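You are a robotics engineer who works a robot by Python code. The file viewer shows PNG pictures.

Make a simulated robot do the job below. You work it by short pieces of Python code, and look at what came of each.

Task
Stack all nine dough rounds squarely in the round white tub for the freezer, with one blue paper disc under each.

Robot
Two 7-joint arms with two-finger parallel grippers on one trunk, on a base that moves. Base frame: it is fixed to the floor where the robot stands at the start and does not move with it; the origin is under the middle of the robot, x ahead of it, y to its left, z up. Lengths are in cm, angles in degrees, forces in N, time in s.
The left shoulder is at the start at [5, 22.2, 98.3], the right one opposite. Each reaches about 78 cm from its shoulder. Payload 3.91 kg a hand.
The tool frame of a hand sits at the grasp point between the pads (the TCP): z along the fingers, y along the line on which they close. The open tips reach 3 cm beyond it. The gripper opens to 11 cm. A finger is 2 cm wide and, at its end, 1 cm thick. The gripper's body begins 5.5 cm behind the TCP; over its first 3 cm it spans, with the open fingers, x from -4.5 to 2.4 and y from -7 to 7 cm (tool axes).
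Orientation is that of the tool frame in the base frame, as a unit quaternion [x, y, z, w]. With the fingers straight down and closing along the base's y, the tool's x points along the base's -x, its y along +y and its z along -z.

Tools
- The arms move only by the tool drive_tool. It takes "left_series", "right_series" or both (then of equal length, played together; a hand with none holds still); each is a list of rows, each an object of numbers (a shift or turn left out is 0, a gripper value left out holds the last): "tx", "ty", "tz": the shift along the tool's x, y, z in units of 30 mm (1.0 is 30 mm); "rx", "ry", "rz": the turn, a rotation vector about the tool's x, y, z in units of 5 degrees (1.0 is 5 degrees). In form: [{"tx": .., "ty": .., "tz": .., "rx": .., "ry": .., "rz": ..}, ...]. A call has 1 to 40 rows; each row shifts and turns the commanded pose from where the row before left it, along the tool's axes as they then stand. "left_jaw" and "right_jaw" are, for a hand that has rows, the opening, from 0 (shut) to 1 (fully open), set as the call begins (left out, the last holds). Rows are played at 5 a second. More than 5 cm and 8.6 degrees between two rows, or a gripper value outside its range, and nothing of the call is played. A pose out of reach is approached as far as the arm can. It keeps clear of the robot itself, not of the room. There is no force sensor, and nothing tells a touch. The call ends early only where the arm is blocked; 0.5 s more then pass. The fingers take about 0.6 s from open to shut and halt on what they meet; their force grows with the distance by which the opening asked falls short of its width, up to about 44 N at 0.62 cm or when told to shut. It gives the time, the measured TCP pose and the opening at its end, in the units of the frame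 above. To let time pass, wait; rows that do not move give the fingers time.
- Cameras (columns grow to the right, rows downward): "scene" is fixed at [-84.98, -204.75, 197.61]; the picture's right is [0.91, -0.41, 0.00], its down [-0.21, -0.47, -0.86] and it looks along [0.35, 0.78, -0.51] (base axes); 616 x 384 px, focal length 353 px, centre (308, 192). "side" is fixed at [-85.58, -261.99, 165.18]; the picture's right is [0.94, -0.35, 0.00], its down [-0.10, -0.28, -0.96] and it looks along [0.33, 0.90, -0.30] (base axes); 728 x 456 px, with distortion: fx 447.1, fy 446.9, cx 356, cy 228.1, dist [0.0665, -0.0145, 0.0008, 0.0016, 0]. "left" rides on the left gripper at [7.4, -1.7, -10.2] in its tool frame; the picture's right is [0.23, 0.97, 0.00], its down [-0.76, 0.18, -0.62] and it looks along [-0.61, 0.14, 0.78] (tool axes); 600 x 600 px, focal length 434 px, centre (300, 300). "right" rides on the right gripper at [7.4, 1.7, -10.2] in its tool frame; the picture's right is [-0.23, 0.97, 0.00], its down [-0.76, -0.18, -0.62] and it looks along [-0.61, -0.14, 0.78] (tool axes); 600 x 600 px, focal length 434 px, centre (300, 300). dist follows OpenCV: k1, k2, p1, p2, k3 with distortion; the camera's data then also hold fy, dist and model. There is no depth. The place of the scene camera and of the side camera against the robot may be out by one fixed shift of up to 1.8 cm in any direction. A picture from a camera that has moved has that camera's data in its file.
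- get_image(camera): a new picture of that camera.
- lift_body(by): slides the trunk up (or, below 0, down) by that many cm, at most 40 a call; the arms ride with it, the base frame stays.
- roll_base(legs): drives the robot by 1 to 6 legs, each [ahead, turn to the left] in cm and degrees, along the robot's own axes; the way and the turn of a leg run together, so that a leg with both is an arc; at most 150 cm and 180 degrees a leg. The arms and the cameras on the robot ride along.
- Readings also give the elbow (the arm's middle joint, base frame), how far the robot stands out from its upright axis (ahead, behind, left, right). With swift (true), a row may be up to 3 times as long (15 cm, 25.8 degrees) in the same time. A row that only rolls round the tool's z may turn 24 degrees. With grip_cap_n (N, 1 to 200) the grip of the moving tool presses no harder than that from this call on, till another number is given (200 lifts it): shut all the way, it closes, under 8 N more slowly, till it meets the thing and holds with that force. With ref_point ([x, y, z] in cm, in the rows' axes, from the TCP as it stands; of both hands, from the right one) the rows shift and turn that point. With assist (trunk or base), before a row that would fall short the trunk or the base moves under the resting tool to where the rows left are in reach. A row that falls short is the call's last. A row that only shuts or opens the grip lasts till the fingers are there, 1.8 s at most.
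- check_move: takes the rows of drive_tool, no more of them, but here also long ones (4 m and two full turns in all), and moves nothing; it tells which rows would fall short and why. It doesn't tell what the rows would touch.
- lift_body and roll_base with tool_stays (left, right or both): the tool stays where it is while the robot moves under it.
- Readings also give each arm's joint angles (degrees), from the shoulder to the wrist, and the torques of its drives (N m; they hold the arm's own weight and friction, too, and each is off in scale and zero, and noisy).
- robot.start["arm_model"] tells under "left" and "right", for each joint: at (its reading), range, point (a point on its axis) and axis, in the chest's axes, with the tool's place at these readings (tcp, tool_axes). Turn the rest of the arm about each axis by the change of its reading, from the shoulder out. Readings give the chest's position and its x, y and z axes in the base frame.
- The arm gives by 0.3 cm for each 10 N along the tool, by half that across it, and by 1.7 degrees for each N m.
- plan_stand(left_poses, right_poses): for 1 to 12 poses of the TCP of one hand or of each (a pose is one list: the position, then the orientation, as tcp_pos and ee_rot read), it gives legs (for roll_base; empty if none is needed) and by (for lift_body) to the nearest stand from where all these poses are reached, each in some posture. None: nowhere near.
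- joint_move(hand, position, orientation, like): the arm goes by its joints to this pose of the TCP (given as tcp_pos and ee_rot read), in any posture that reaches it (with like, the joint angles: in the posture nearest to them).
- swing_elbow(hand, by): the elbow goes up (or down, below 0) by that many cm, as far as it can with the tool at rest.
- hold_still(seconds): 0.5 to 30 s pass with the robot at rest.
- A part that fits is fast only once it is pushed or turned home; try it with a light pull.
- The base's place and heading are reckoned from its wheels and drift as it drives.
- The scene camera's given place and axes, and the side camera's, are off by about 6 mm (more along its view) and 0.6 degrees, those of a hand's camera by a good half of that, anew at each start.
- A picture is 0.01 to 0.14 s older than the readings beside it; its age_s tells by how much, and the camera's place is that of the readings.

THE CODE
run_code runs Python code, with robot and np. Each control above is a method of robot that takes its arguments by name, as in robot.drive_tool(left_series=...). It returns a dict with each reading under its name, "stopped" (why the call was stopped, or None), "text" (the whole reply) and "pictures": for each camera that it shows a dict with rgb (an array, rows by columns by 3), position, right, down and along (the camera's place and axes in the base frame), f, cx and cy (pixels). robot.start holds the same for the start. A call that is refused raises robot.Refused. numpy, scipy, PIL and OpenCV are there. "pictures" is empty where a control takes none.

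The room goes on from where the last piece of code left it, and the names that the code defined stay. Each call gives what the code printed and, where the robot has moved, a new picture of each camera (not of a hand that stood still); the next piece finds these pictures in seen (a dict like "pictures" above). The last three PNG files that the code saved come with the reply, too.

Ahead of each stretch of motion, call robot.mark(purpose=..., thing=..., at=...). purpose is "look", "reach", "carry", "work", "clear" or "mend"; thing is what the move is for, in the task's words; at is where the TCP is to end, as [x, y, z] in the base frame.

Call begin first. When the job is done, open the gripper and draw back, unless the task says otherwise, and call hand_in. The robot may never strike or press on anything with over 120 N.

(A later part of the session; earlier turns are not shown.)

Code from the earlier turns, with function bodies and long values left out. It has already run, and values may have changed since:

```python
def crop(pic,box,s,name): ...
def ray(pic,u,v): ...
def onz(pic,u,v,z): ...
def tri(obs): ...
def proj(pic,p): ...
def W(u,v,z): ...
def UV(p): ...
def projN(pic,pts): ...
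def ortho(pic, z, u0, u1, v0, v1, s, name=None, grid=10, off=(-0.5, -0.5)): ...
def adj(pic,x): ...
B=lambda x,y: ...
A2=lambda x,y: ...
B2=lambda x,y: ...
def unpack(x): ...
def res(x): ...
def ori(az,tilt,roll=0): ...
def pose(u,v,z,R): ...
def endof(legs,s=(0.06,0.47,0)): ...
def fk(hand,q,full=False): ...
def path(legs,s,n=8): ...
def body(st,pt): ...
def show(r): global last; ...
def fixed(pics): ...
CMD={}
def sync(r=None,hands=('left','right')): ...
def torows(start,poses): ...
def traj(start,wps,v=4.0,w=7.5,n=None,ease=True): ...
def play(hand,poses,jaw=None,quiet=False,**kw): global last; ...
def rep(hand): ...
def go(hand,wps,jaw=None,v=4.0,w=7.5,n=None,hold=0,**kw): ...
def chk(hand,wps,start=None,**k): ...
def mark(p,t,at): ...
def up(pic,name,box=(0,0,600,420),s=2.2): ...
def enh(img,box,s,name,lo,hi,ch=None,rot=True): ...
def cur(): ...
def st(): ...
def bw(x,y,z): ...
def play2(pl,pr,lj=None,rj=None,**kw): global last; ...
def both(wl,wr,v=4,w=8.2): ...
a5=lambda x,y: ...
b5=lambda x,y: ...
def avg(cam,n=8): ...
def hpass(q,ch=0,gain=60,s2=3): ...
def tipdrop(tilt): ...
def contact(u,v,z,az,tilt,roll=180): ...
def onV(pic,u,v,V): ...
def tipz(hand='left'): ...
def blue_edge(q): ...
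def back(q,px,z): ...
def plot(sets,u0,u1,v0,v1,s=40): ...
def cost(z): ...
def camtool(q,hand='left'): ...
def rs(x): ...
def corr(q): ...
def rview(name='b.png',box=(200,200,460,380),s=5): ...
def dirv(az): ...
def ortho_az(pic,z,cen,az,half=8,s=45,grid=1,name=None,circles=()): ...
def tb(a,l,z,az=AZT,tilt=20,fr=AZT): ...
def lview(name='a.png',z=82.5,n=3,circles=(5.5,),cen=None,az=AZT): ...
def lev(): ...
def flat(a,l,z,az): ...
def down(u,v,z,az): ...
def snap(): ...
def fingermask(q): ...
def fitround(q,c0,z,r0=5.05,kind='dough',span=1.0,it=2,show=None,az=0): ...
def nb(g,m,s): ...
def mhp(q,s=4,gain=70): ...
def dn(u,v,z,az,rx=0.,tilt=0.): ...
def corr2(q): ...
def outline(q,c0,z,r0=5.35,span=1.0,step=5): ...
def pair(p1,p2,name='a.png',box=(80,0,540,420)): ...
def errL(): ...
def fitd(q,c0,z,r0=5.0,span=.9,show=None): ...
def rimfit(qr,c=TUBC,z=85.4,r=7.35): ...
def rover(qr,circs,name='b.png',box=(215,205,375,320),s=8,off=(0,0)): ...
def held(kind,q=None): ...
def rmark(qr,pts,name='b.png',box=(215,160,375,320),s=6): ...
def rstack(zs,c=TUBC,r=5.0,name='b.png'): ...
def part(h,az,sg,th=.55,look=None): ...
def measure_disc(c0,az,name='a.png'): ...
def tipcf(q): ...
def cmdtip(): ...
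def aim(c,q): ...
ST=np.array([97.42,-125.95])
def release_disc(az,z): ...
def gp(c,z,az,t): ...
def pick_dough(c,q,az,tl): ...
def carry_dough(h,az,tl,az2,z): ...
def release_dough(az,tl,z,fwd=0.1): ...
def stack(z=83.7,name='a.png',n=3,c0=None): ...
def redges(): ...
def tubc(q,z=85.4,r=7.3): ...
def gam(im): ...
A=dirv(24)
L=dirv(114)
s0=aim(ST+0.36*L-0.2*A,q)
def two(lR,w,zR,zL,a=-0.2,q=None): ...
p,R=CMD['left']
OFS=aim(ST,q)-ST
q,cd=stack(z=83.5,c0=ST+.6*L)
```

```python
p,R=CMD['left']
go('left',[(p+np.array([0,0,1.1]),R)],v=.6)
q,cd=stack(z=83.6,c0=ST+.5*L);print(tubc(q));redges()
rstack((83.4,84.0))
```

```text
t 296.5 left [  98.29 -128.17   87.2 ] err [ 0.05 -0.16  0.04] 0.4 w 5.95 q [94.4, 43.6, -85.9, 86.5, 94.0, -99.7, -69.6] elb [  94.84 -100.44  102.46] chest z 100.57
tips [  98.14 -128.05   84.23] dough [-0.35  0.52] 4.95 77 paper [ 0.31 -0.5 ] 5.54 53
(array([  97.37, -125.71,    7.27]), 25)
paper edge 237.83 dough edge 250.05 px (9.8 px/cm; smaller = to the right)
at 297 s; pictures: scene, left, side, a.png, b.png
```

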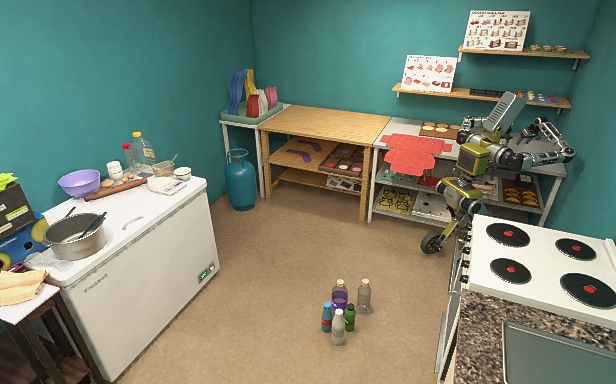

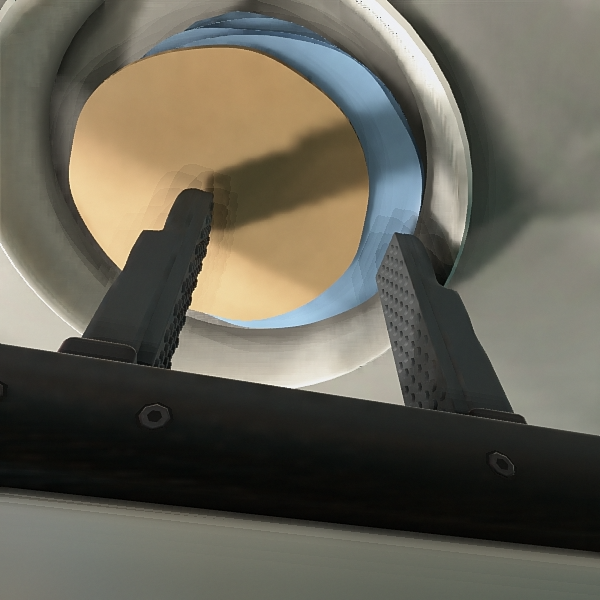

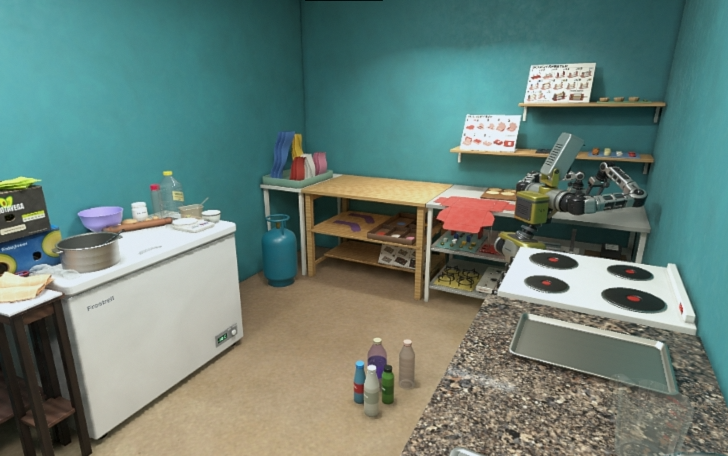

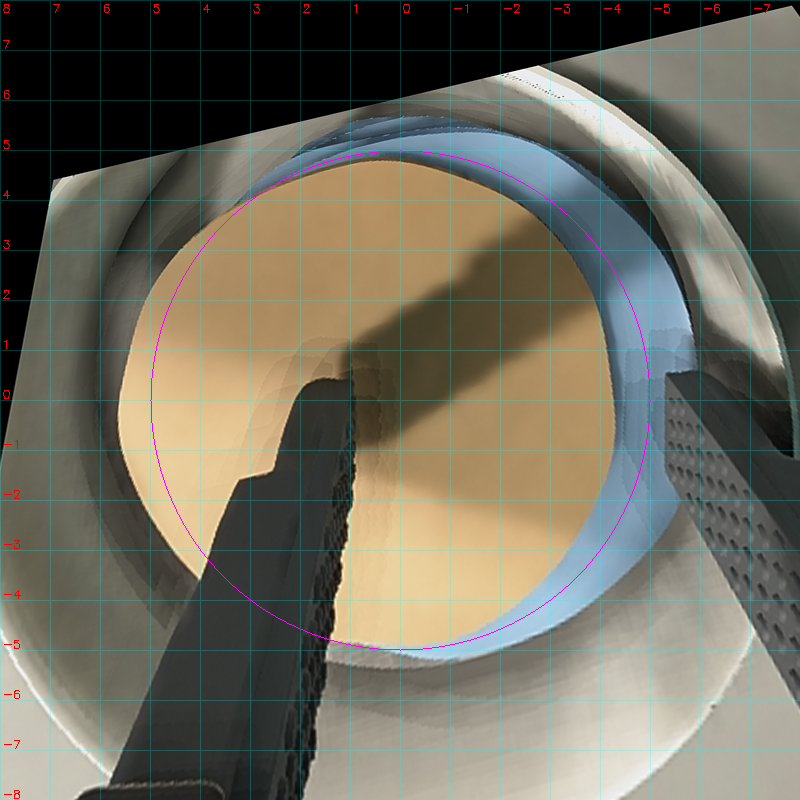

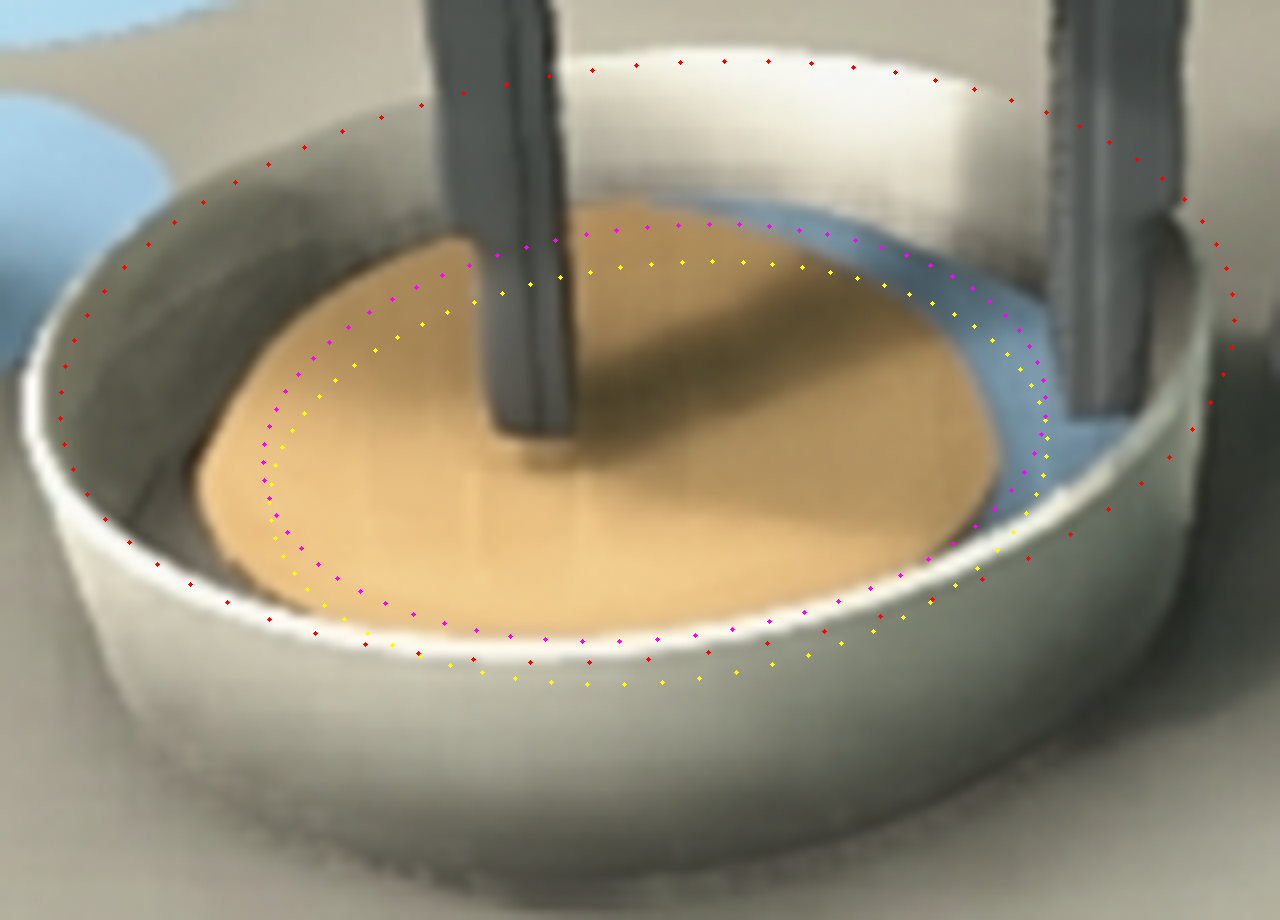

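```python
OFS=aim(ST,q)-ST
k=ST+2.2*L-.2*A+OFS;zz=83.36
mark('mend','dough round',dn(*(k-1.7*L),zz,24)[0])
go('left',[dn(*(k-2*L),84.8,24,1),dn(*k,84.4,24),dn(*k,zz,24)],jaw=0.08,v=1.3)
go('left',[dn(*(k-1.0*L),zz,24)],v=.3)
q,cd=stack(z=83.6,c0=ST-.3*L);print(tubc(q));redges()
rstack((83.4,84.0))
```

```text
t 298.1 left [  96.28 -123.89   86.5 ] err [-0.1  -0.02  0.14] 0.1 w 0.83 q [92.8, 53.7, -84.4, 101.1, 93.3, -97.3, -65.4] elb [ 94.55 -95.32 101.8 ] chest z 100.57
t 299.4 left [  96.83 -124.76   86.48] err [0.04 0.02 0.12] 0.1 w 0.83 q [92.7, 51.8, -84.4, 98.6, 93.0, -97.4, -66.1] elb [ 94.95 -96.29 101.69] chest z 100.57
tips [  96.75 -124.73   83.6 ] dough [ 0.03 -0.24] 4.91 61 paper [ 0.51 -1.01] 5.61 52
(array([  97.5 , -125.98,    7.33]), 46)
paper edge 233.55 dough edge 240.48 px (9.8 px/cm; smaller = to the right)
at 299 s; pictures: scene, left, side, a.png, b.png
```

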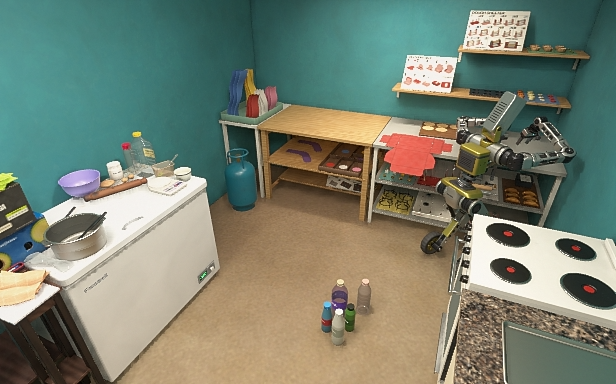

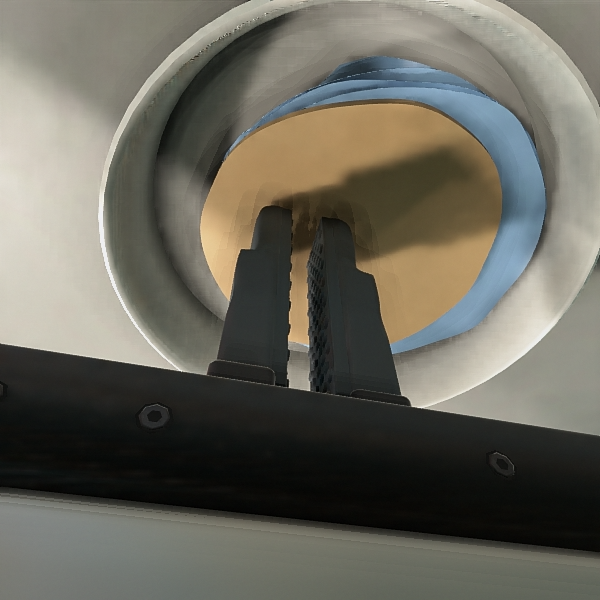

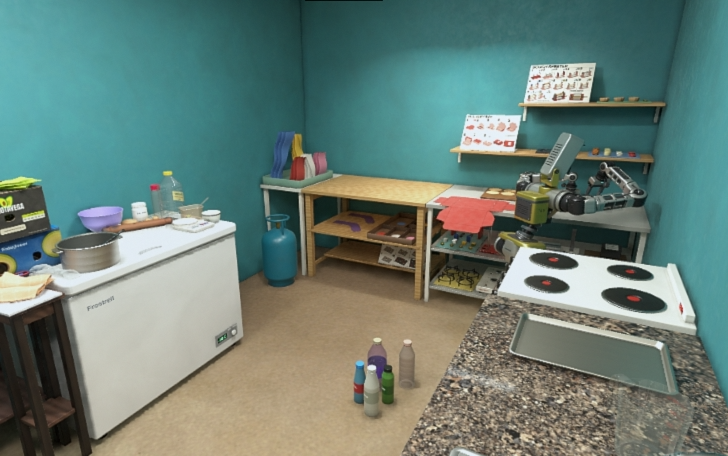

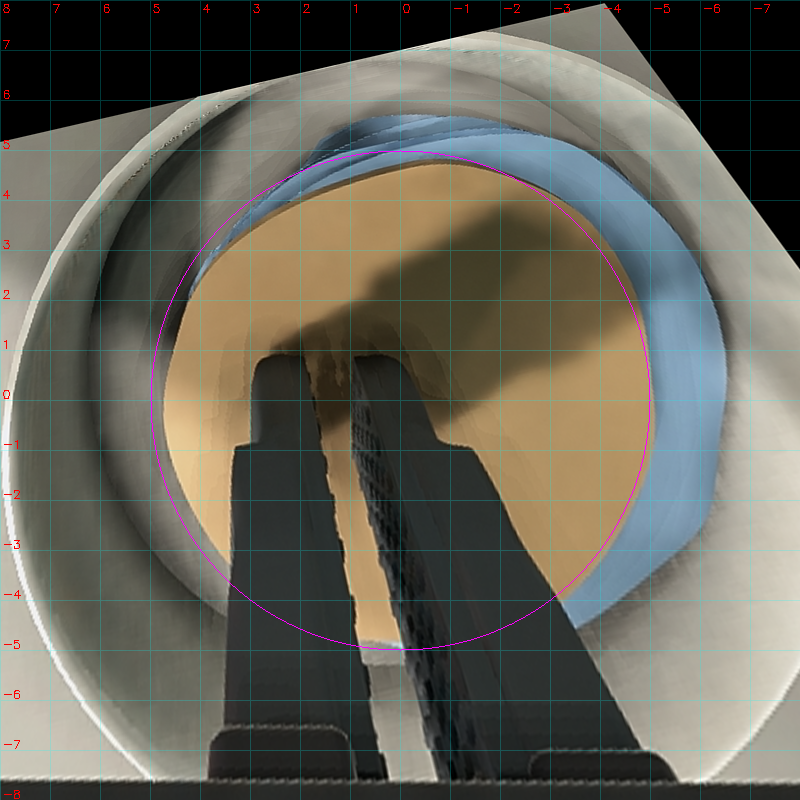

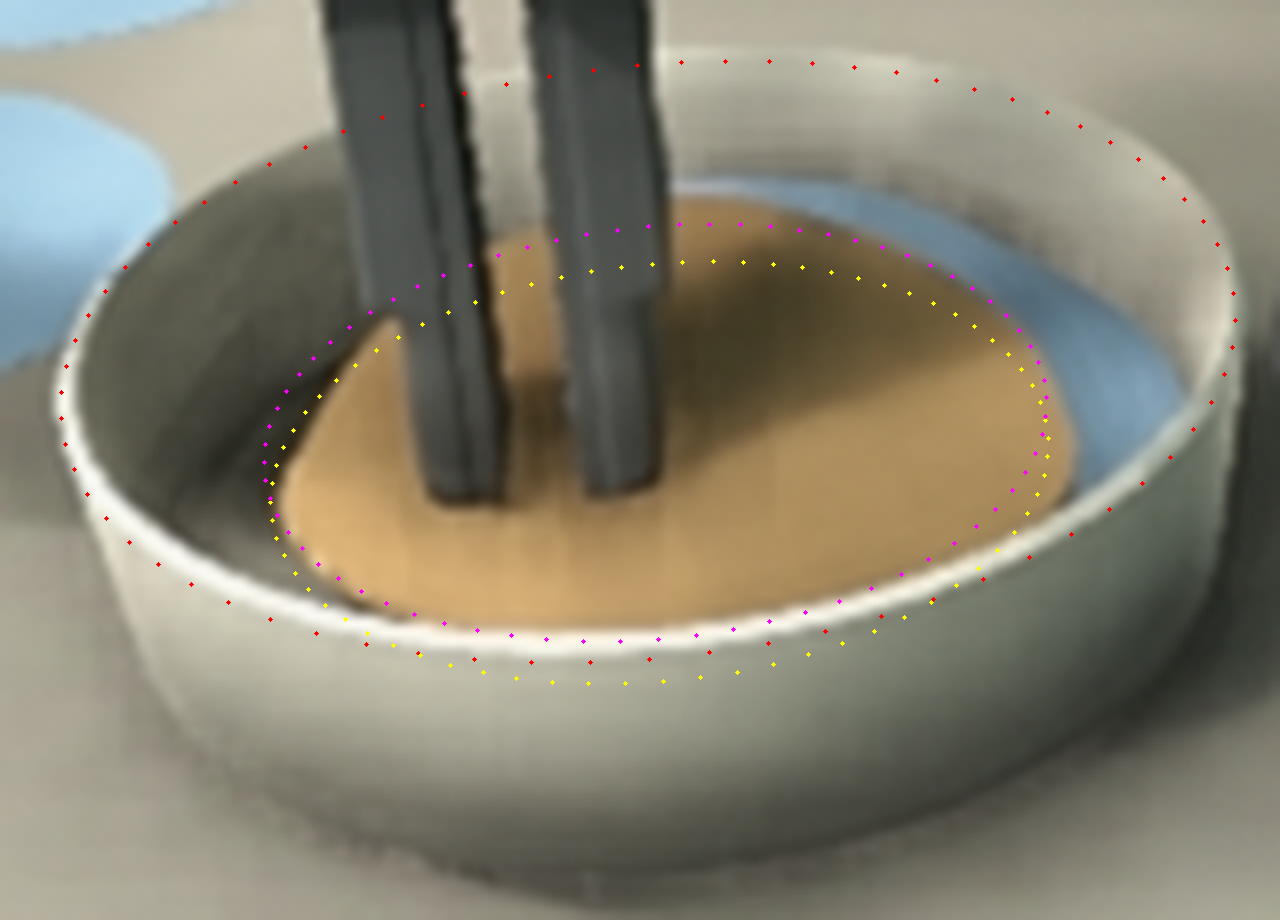

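```python
OFS=aim(ST,q)-ST
g=two(-7.65,8.5,83.36,83.36,-.1)
mark('mend','dough round',g[0])
go('left',[dn(*(k-1.0*L),86.1,24)],v=1.5,quiet=True)
go('left',[two(-7.65,8.5,86.1,86.1,-.1),two(-7.65,8.5,85,85,-.1),g],jaw=0.775,v=1.3)
go('left',[g],jaw=0.70,hold=1)
q,cd=stack(z=83.6,c0=ST-.5*L);print(tubc(q));redges()
rstack((83.4,84.0))
```

```text
t 302.1 left [  98.85 -129.29   86.45] err [ 0.1  -0.14  0.09] 0.4 w 8.56 q [92.9, 43.1, -85.0, 85.9, 91.8, -97.2, -70.1] elb [  94.95 -101.04  101.95] chest z 100.57
t 302.8 left [  98.85 -129.3    86.45] err [ 0.1  -0.16  0.09] 0.4 w 7.74 q [92.9, 43.0, -85.0, 85.8, 91.9, -97.3, -70.2] elb [  94.95 -101.04  101.95] chest z 100.56
tips [  98.67 -129.19   83.5 ] dough [ 0.11 -0.5 ] 4.87 77 paper [ 0.51 -1.01] 5.51 65
(array([  97.45, -125.91,    7.34]), 23)
paper edge 234.95 dough edge 239.10 px (9.8 px/cm; smaller = to the right)
at 303 s; pictures: scene, left, side, a.png, b.png
```

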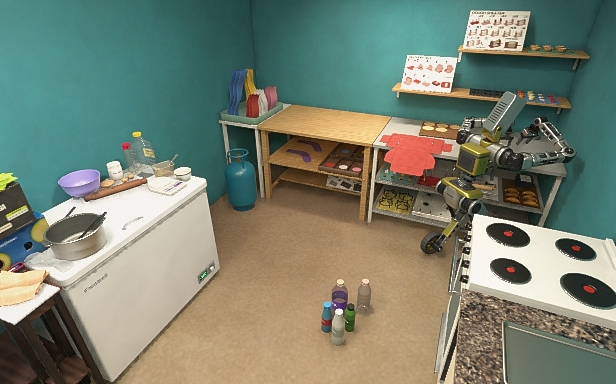

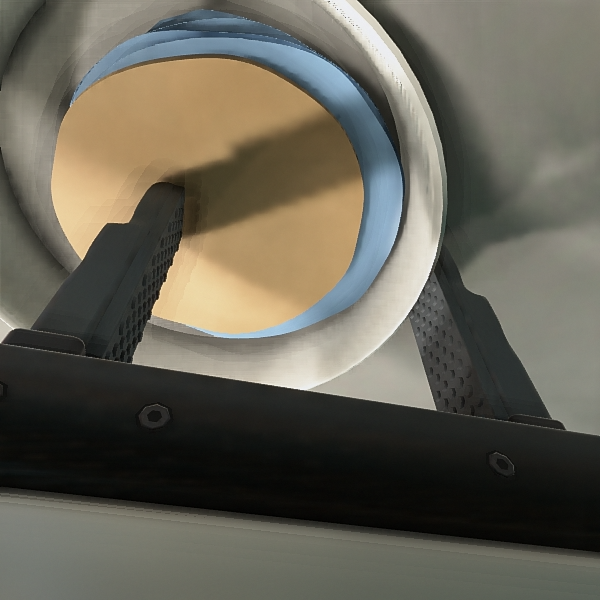

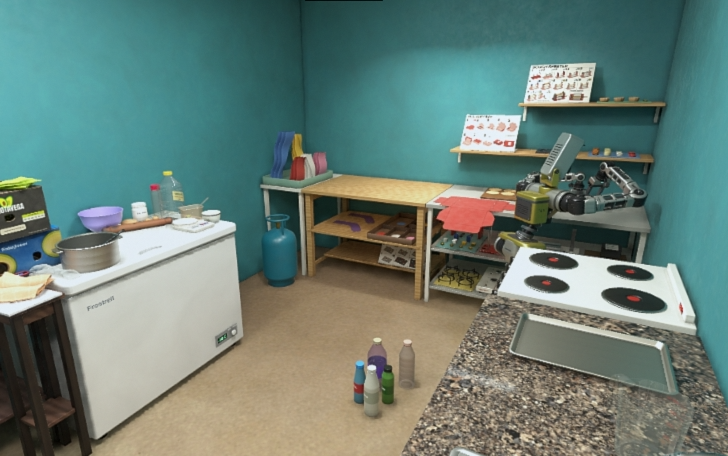

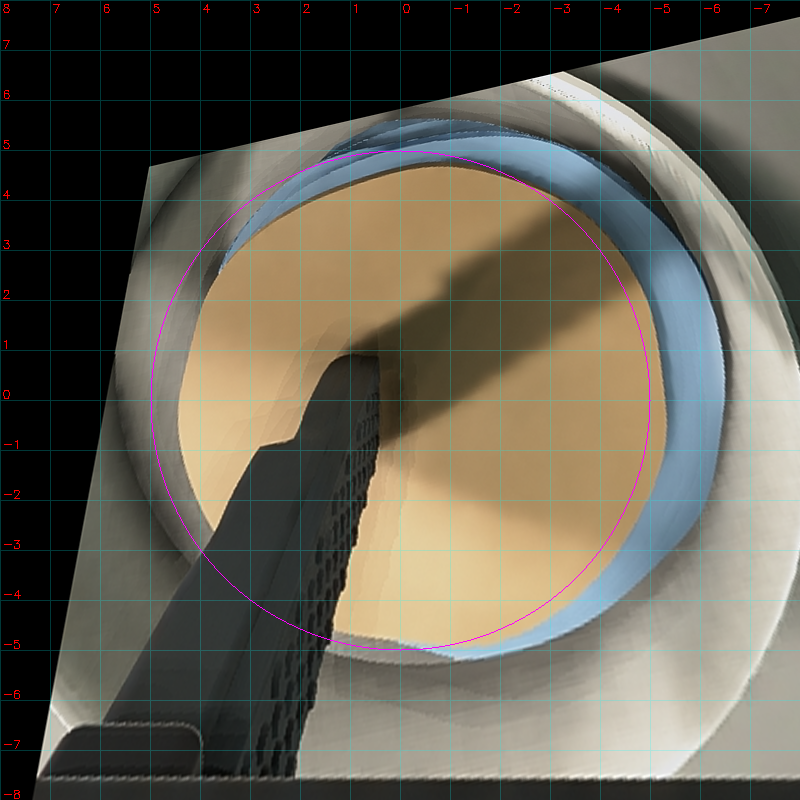

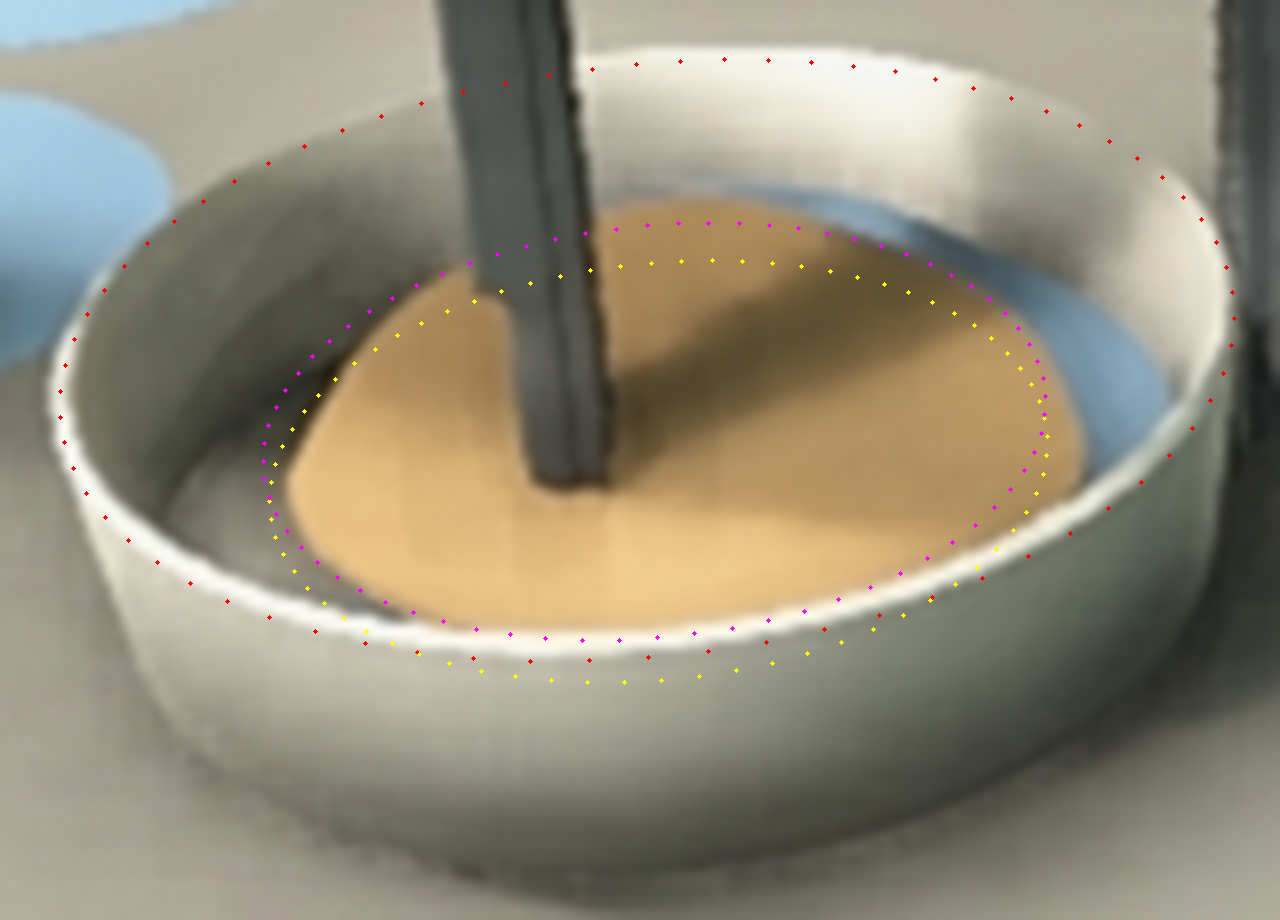

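```python
go('left',[g],jaw=0.64,hold=1)
q,cd=stack(z=83.6,c0=ST-.7*L);print(tubc(q));redges()
rstack((83.4,84.0))
```

```text
t 303.6 left [  98.84 -129.3    86.47] err [ 0.09 -0.15  0.11] 0.4 w 7.07 q [92.9, 43.0, -85.1, 85.7, 91.9, -97.4, -70.2] elb [  94.78 -101.22  101.73] chest z 100.56
tips [  98.66 -129.19   83.51] dough [ 0.18 -0.63] 4.87 77 paper [ 0.41 -0.74] 5.48 73
(array([  97.3 , -125.6 ,    7.35]), 21)
Traceback (most recent call last):
  File "code148", line 2, in <module>
    q,cd=stack(z=83.6,c0=ST-.7*L);print(tubc(q));redges()
                                                 ~~~~~~^^
  File "code136", line 9, in redges
    a=cross(-0.1,-1,228);b=cross(0.2,1,int(a))
                                       ~~~^^^
TypeError: int() argument must be a string, a bytes-like object or a real number, not 'NoneType'
at 304 s; pictures: scene, left, side, a.png
```

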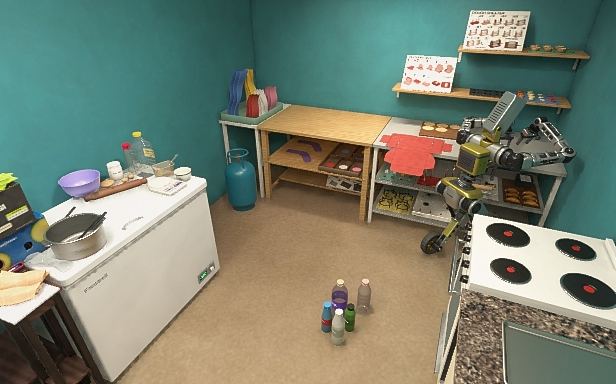

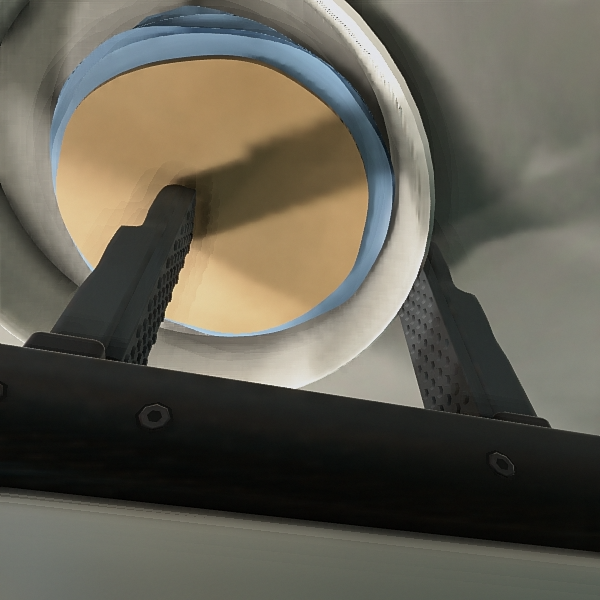

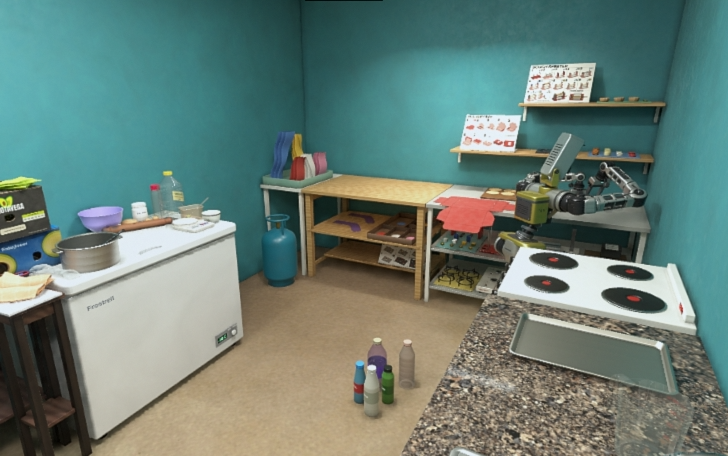

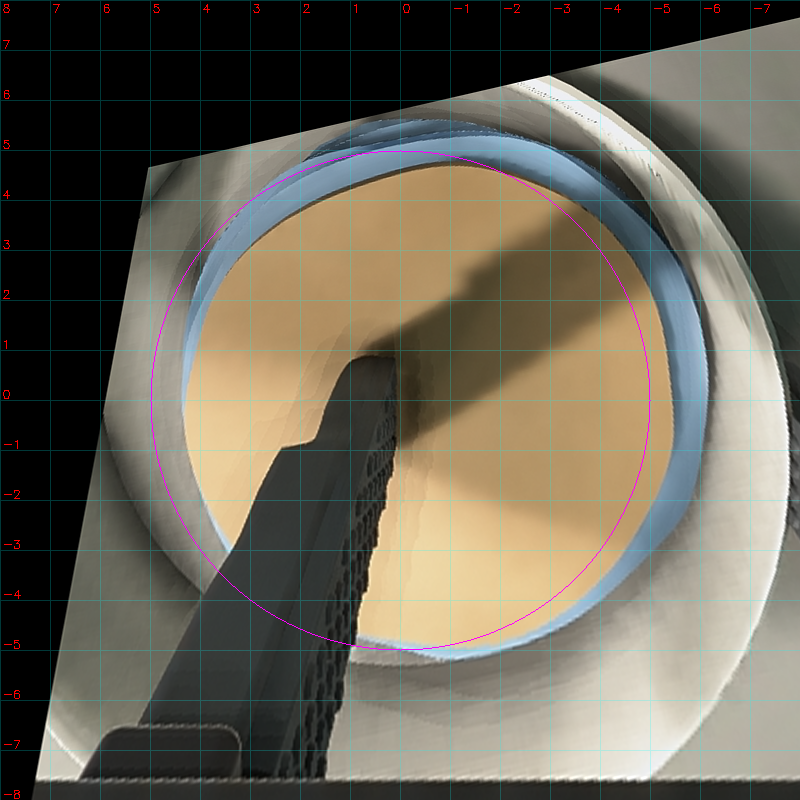

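```python
go('left',[g],jaw=0.608,hold=1,quiet=True)
q,cd=stack(z=83.6,c0=ST-.8*L,name='c.png');print(tubc(q))
go('left',[g],jaw=0.72,hold=0,quiet=True)
go('left',[g],jaw=0.82,hold=1)
q,cd=stack(z=83.6,c0=ST+.3*L);print(tubc(q))
rstack((83.4,84.0))
```

```text
tips [  98.78 -129.16   83.63] dough [ 0.31 -0.76] 4.91 76 paper [ 0.38 -0.58] 5.54 78
(array([  97.3 , -125.49,    7.35]), 20)
t 305.6 left [  98.83 -129.3    86.41] err [ 0.07 -0.15  0.05] 0.4 w 8.97 q [92.8, 43.1, -85.0, 85.9, 91.8, -97.2, -70.1] elb [  94.84 -101.    101.63] chest z 100.57
tips [  98.77 -129.14   83.58] dough [-0.01  0.02] 4.91 77 paper [0.1  0.12] 5.52 73
(array([  97.3 , -125.46,    7.35]), 24)
at 306 s; pictures: scene, left, side, c.png, a.png, b.png
```

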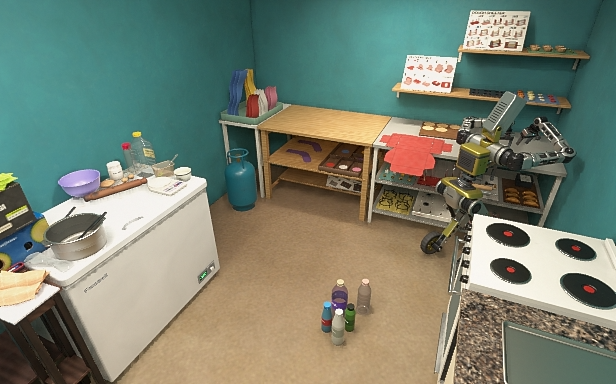

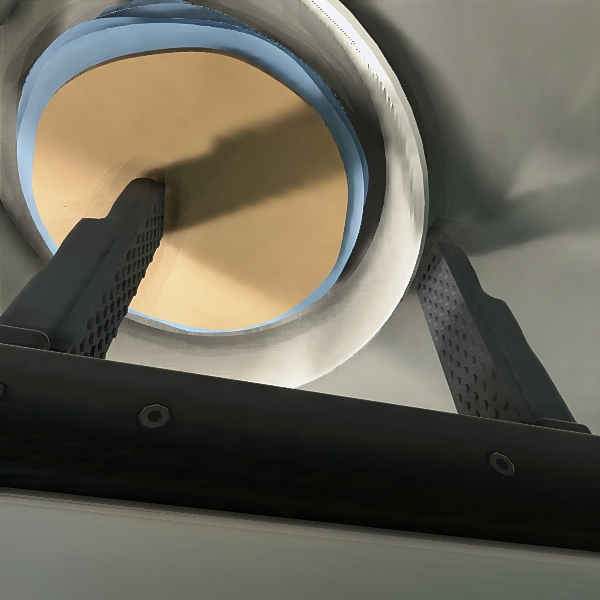

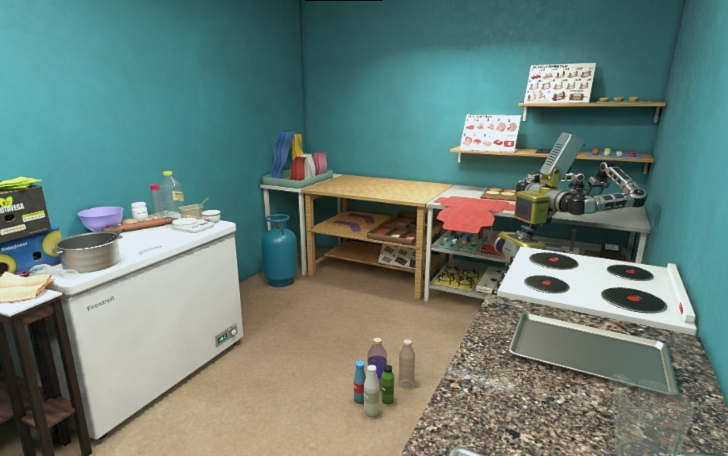

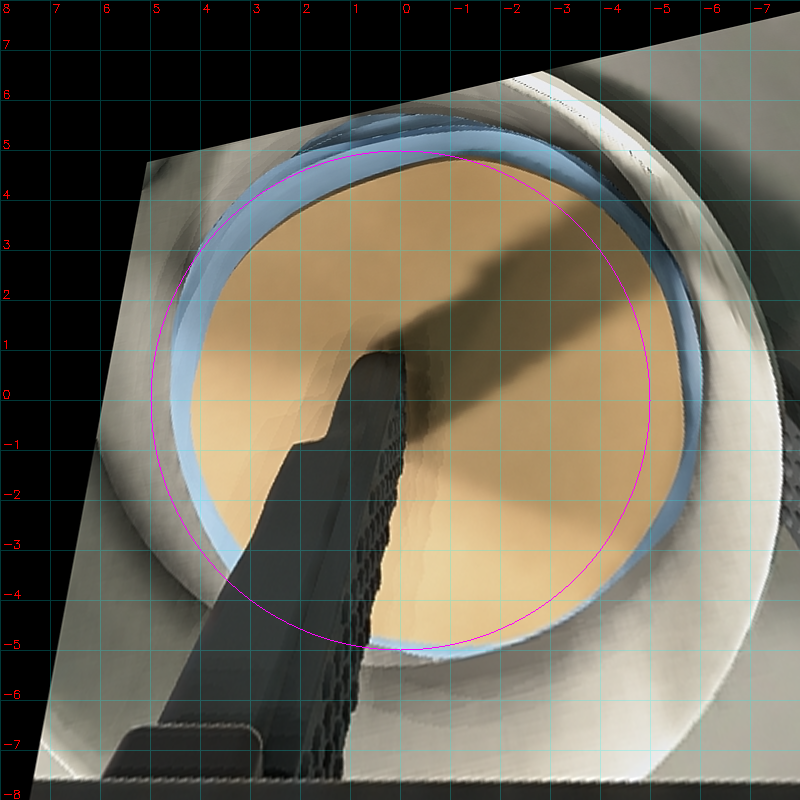

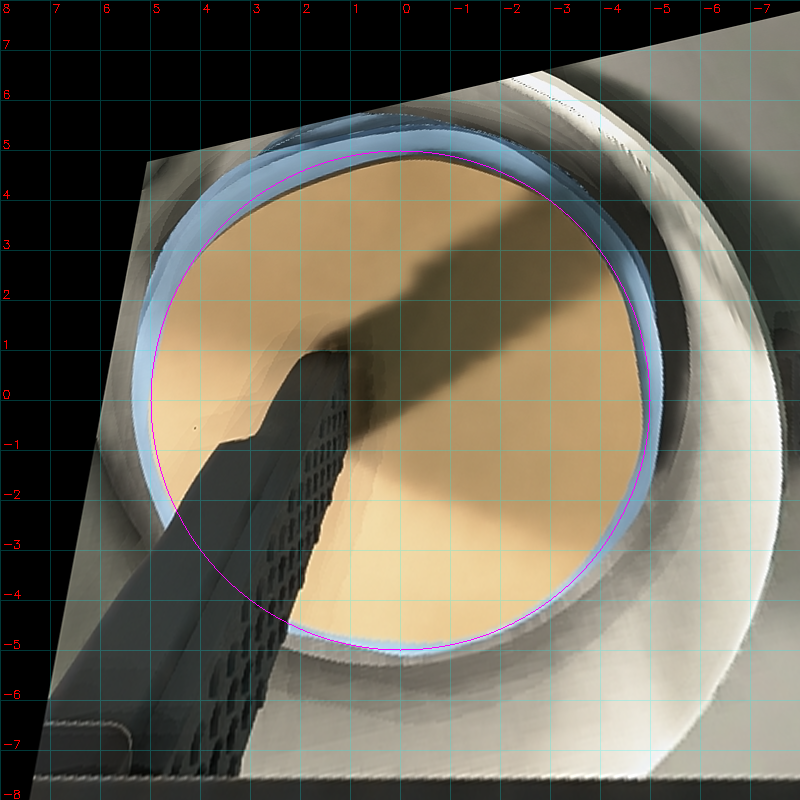

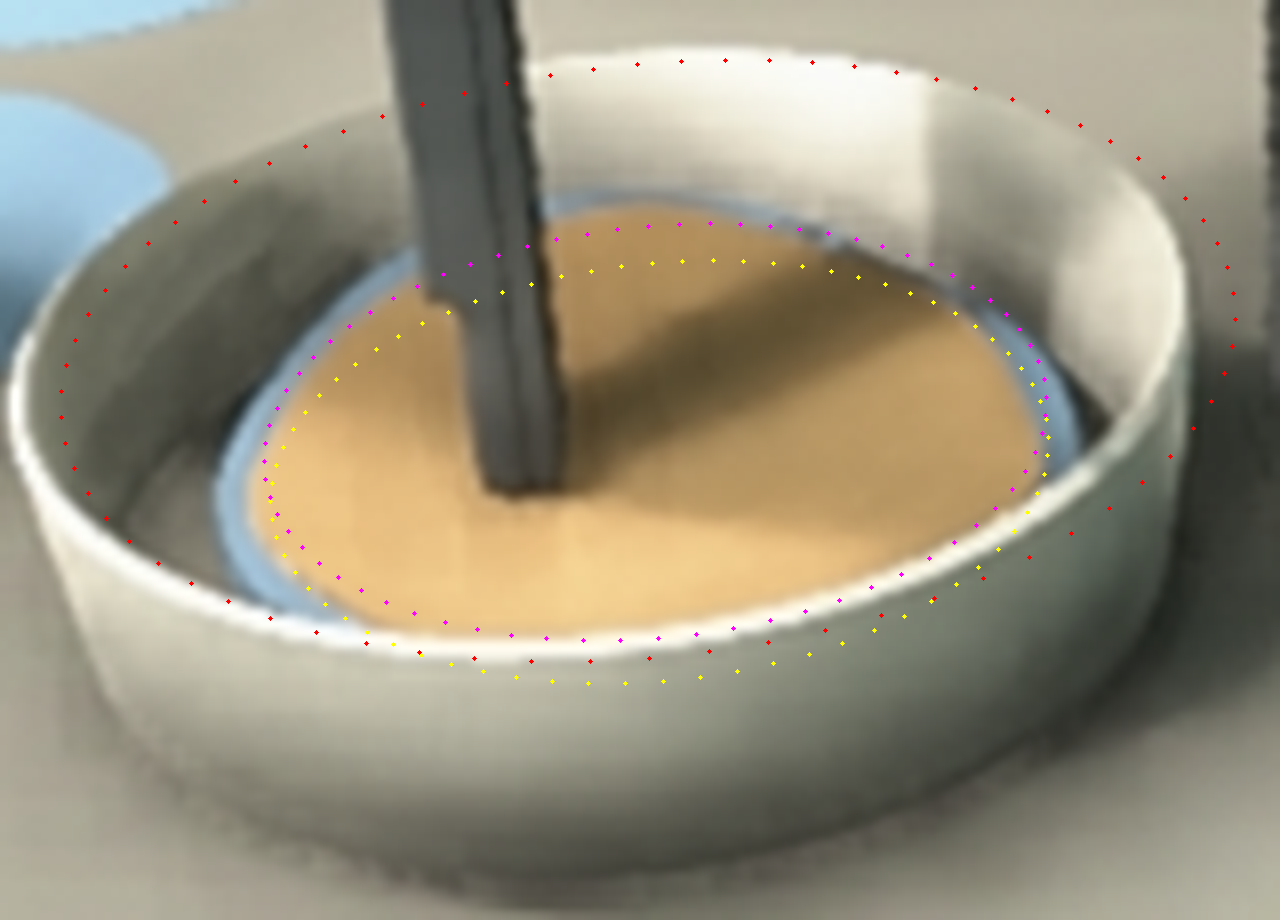

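```python
go('left',[g],jaw=0.905,hold=1,quiet=True)
mark('clear','dough round',dn(98,-124.5,87,22)[0])
go('left',[two(-7.65,8.5,86,86,-.1),dn(98,-124.5,87.2,22)],v=2.5)
q,cd=stack(z=83.7,c0=ST+.4*L,n=6);print(tubc(q))
TUBC=tubc(q)[0][:2]
ortho_az(q,83.4,TUBC,0,8,55,name='c.png',circles=(5.0,))
rstack((83.4,84.0),c=TUBC)
```

```text
t 307.7 left [  98.09 -124.56   90.36] err [ 0.09 -0.06  0.16] 0.0 w 9.99 q [97.1, 51.2, -83.5, 94.8, 95.6, -101.6, -70.7] elb [ 94.82 -96.55 103.43] chest z 100.57
tips [  97.97 -124.56   87.31] dough [-0.03  0.47] 4.83 90 paper [0.09 0.61] 5.46 90
(array([  97.37, -125.41,    7.25]), 81)
at 308 s; pictures: scene, left, side, a.png, c.png, b.png
```

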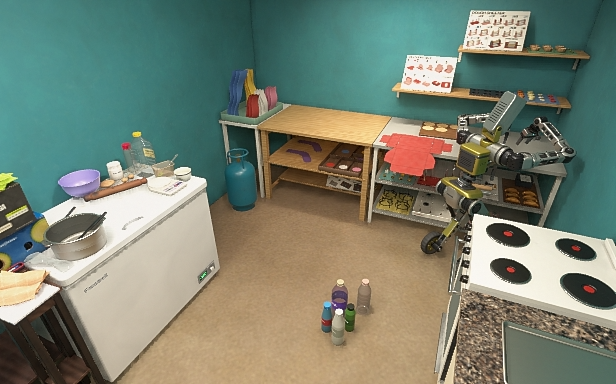

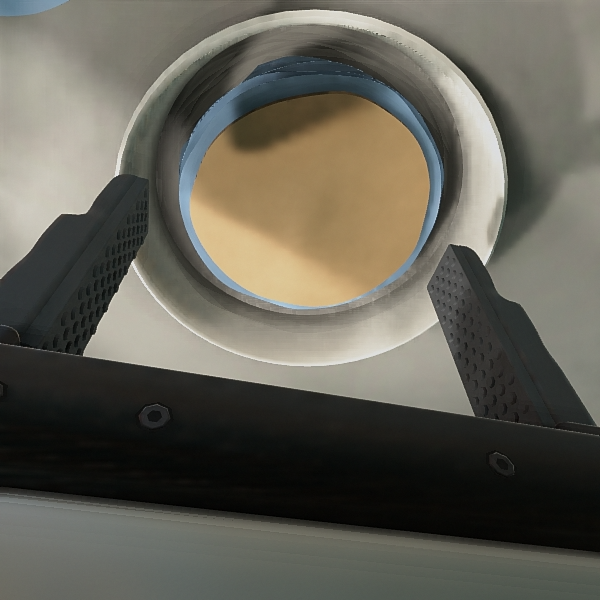

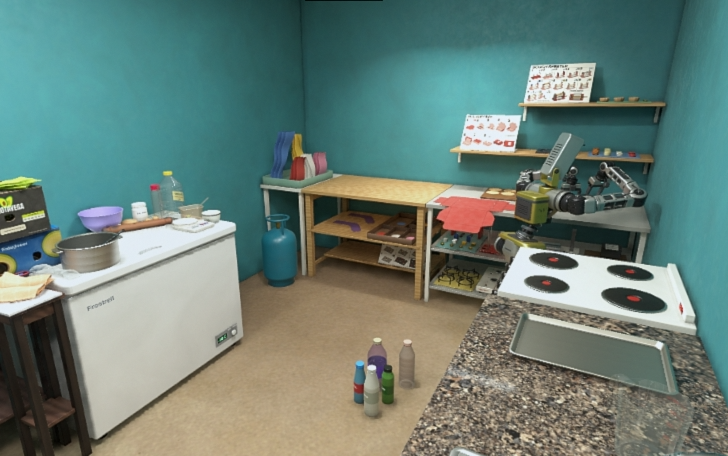

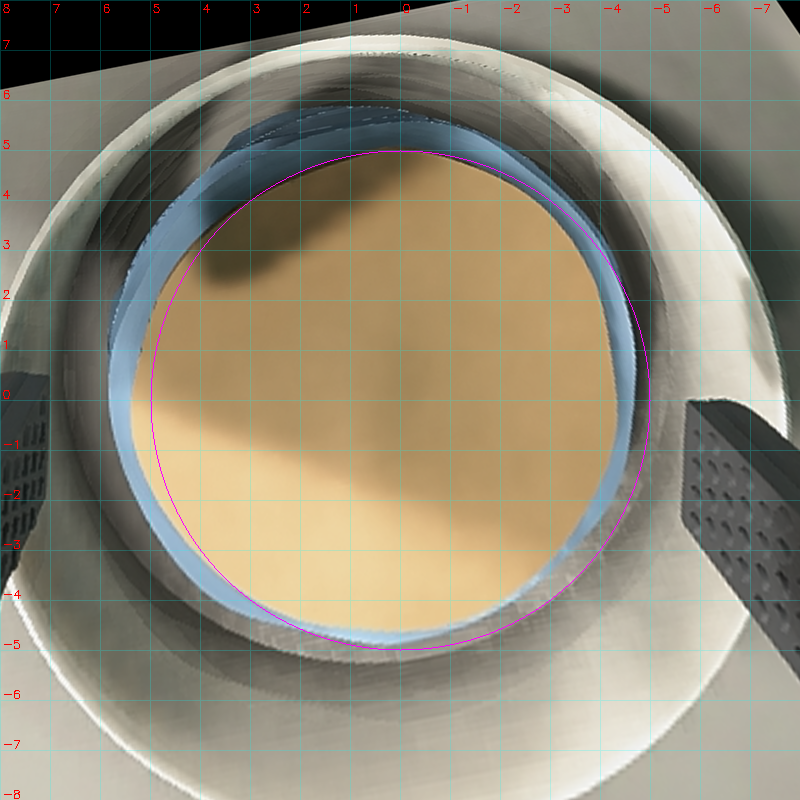

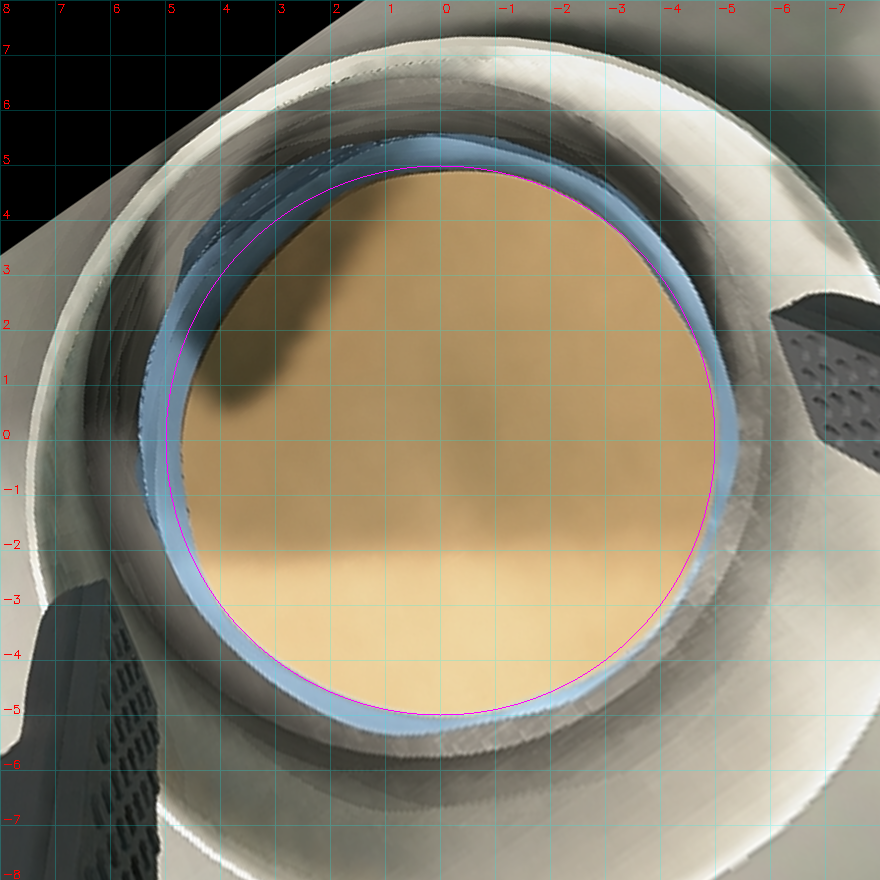

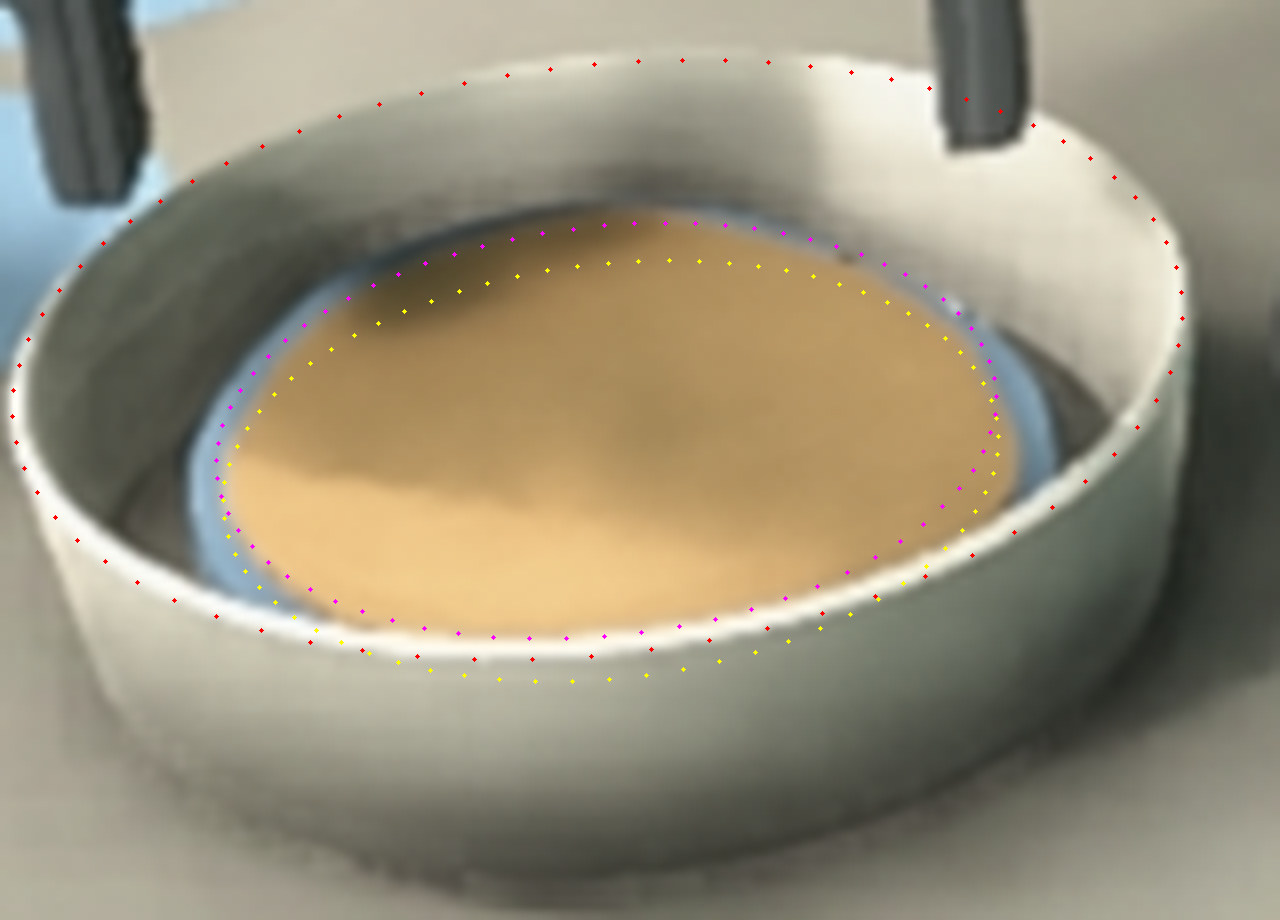

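```python
ST=np.array([97.38,-125.42])
c0=np.array([101.2,-109.85]);az=22
mark('reach','blue paper disc',dn(*c0,81.9,az)[0])
go('left',[dn(99.5,-118,87.5,az),dn(*(c0-[.3,1.5]),85.8,az),dn(*c0,84.2,az)],jaw=1.0,v=3.5)
def measure_disc(c0,az,name='a.png'):
    q=corr2(avg('left',8))
    c,r_,n,E=fitround(q,c0,82.08,5.35,'blue',span=.7)
    E=outline(q,c,82.08,span=.5);x=(E-c)@dirv(az+90);y=(E-c)@dirv(az)
    m=np.abs(y)<2.2;lo,hi=x[m].min(),x[m].max()
    c2=c+dirv(az+90)*(lo+hi)/2
    print('fit',c,round(r_,2),n,'width %.2f'%(hi-lo),'grip at',c2,'tips',tipcf(q))
    ortho_az(mhp(q,3),82.08,c2,az,8,45,name=name,circles=(5.49,))
    return c2,q
c,q=measure_disc(c0,az)
```

```text
t 309.2 left [ 101.16 -109.84   87.11] err [-0.04  0.01 -0.09] 0.1 w 10.98 q [92.0, 78.2, -81.7, 107.1, 93.5, -99.7, -85.8] elb [ 90.6  -83.46 101.17] chest z 100.57
fit [ 101.23 -109.67] 5.4 90 width 10.81 grip at [ 101.22 -109.66] tips [ 100.97 -109.81   84.29]
at 309 s; pictures: scene, left, side, a.png
```

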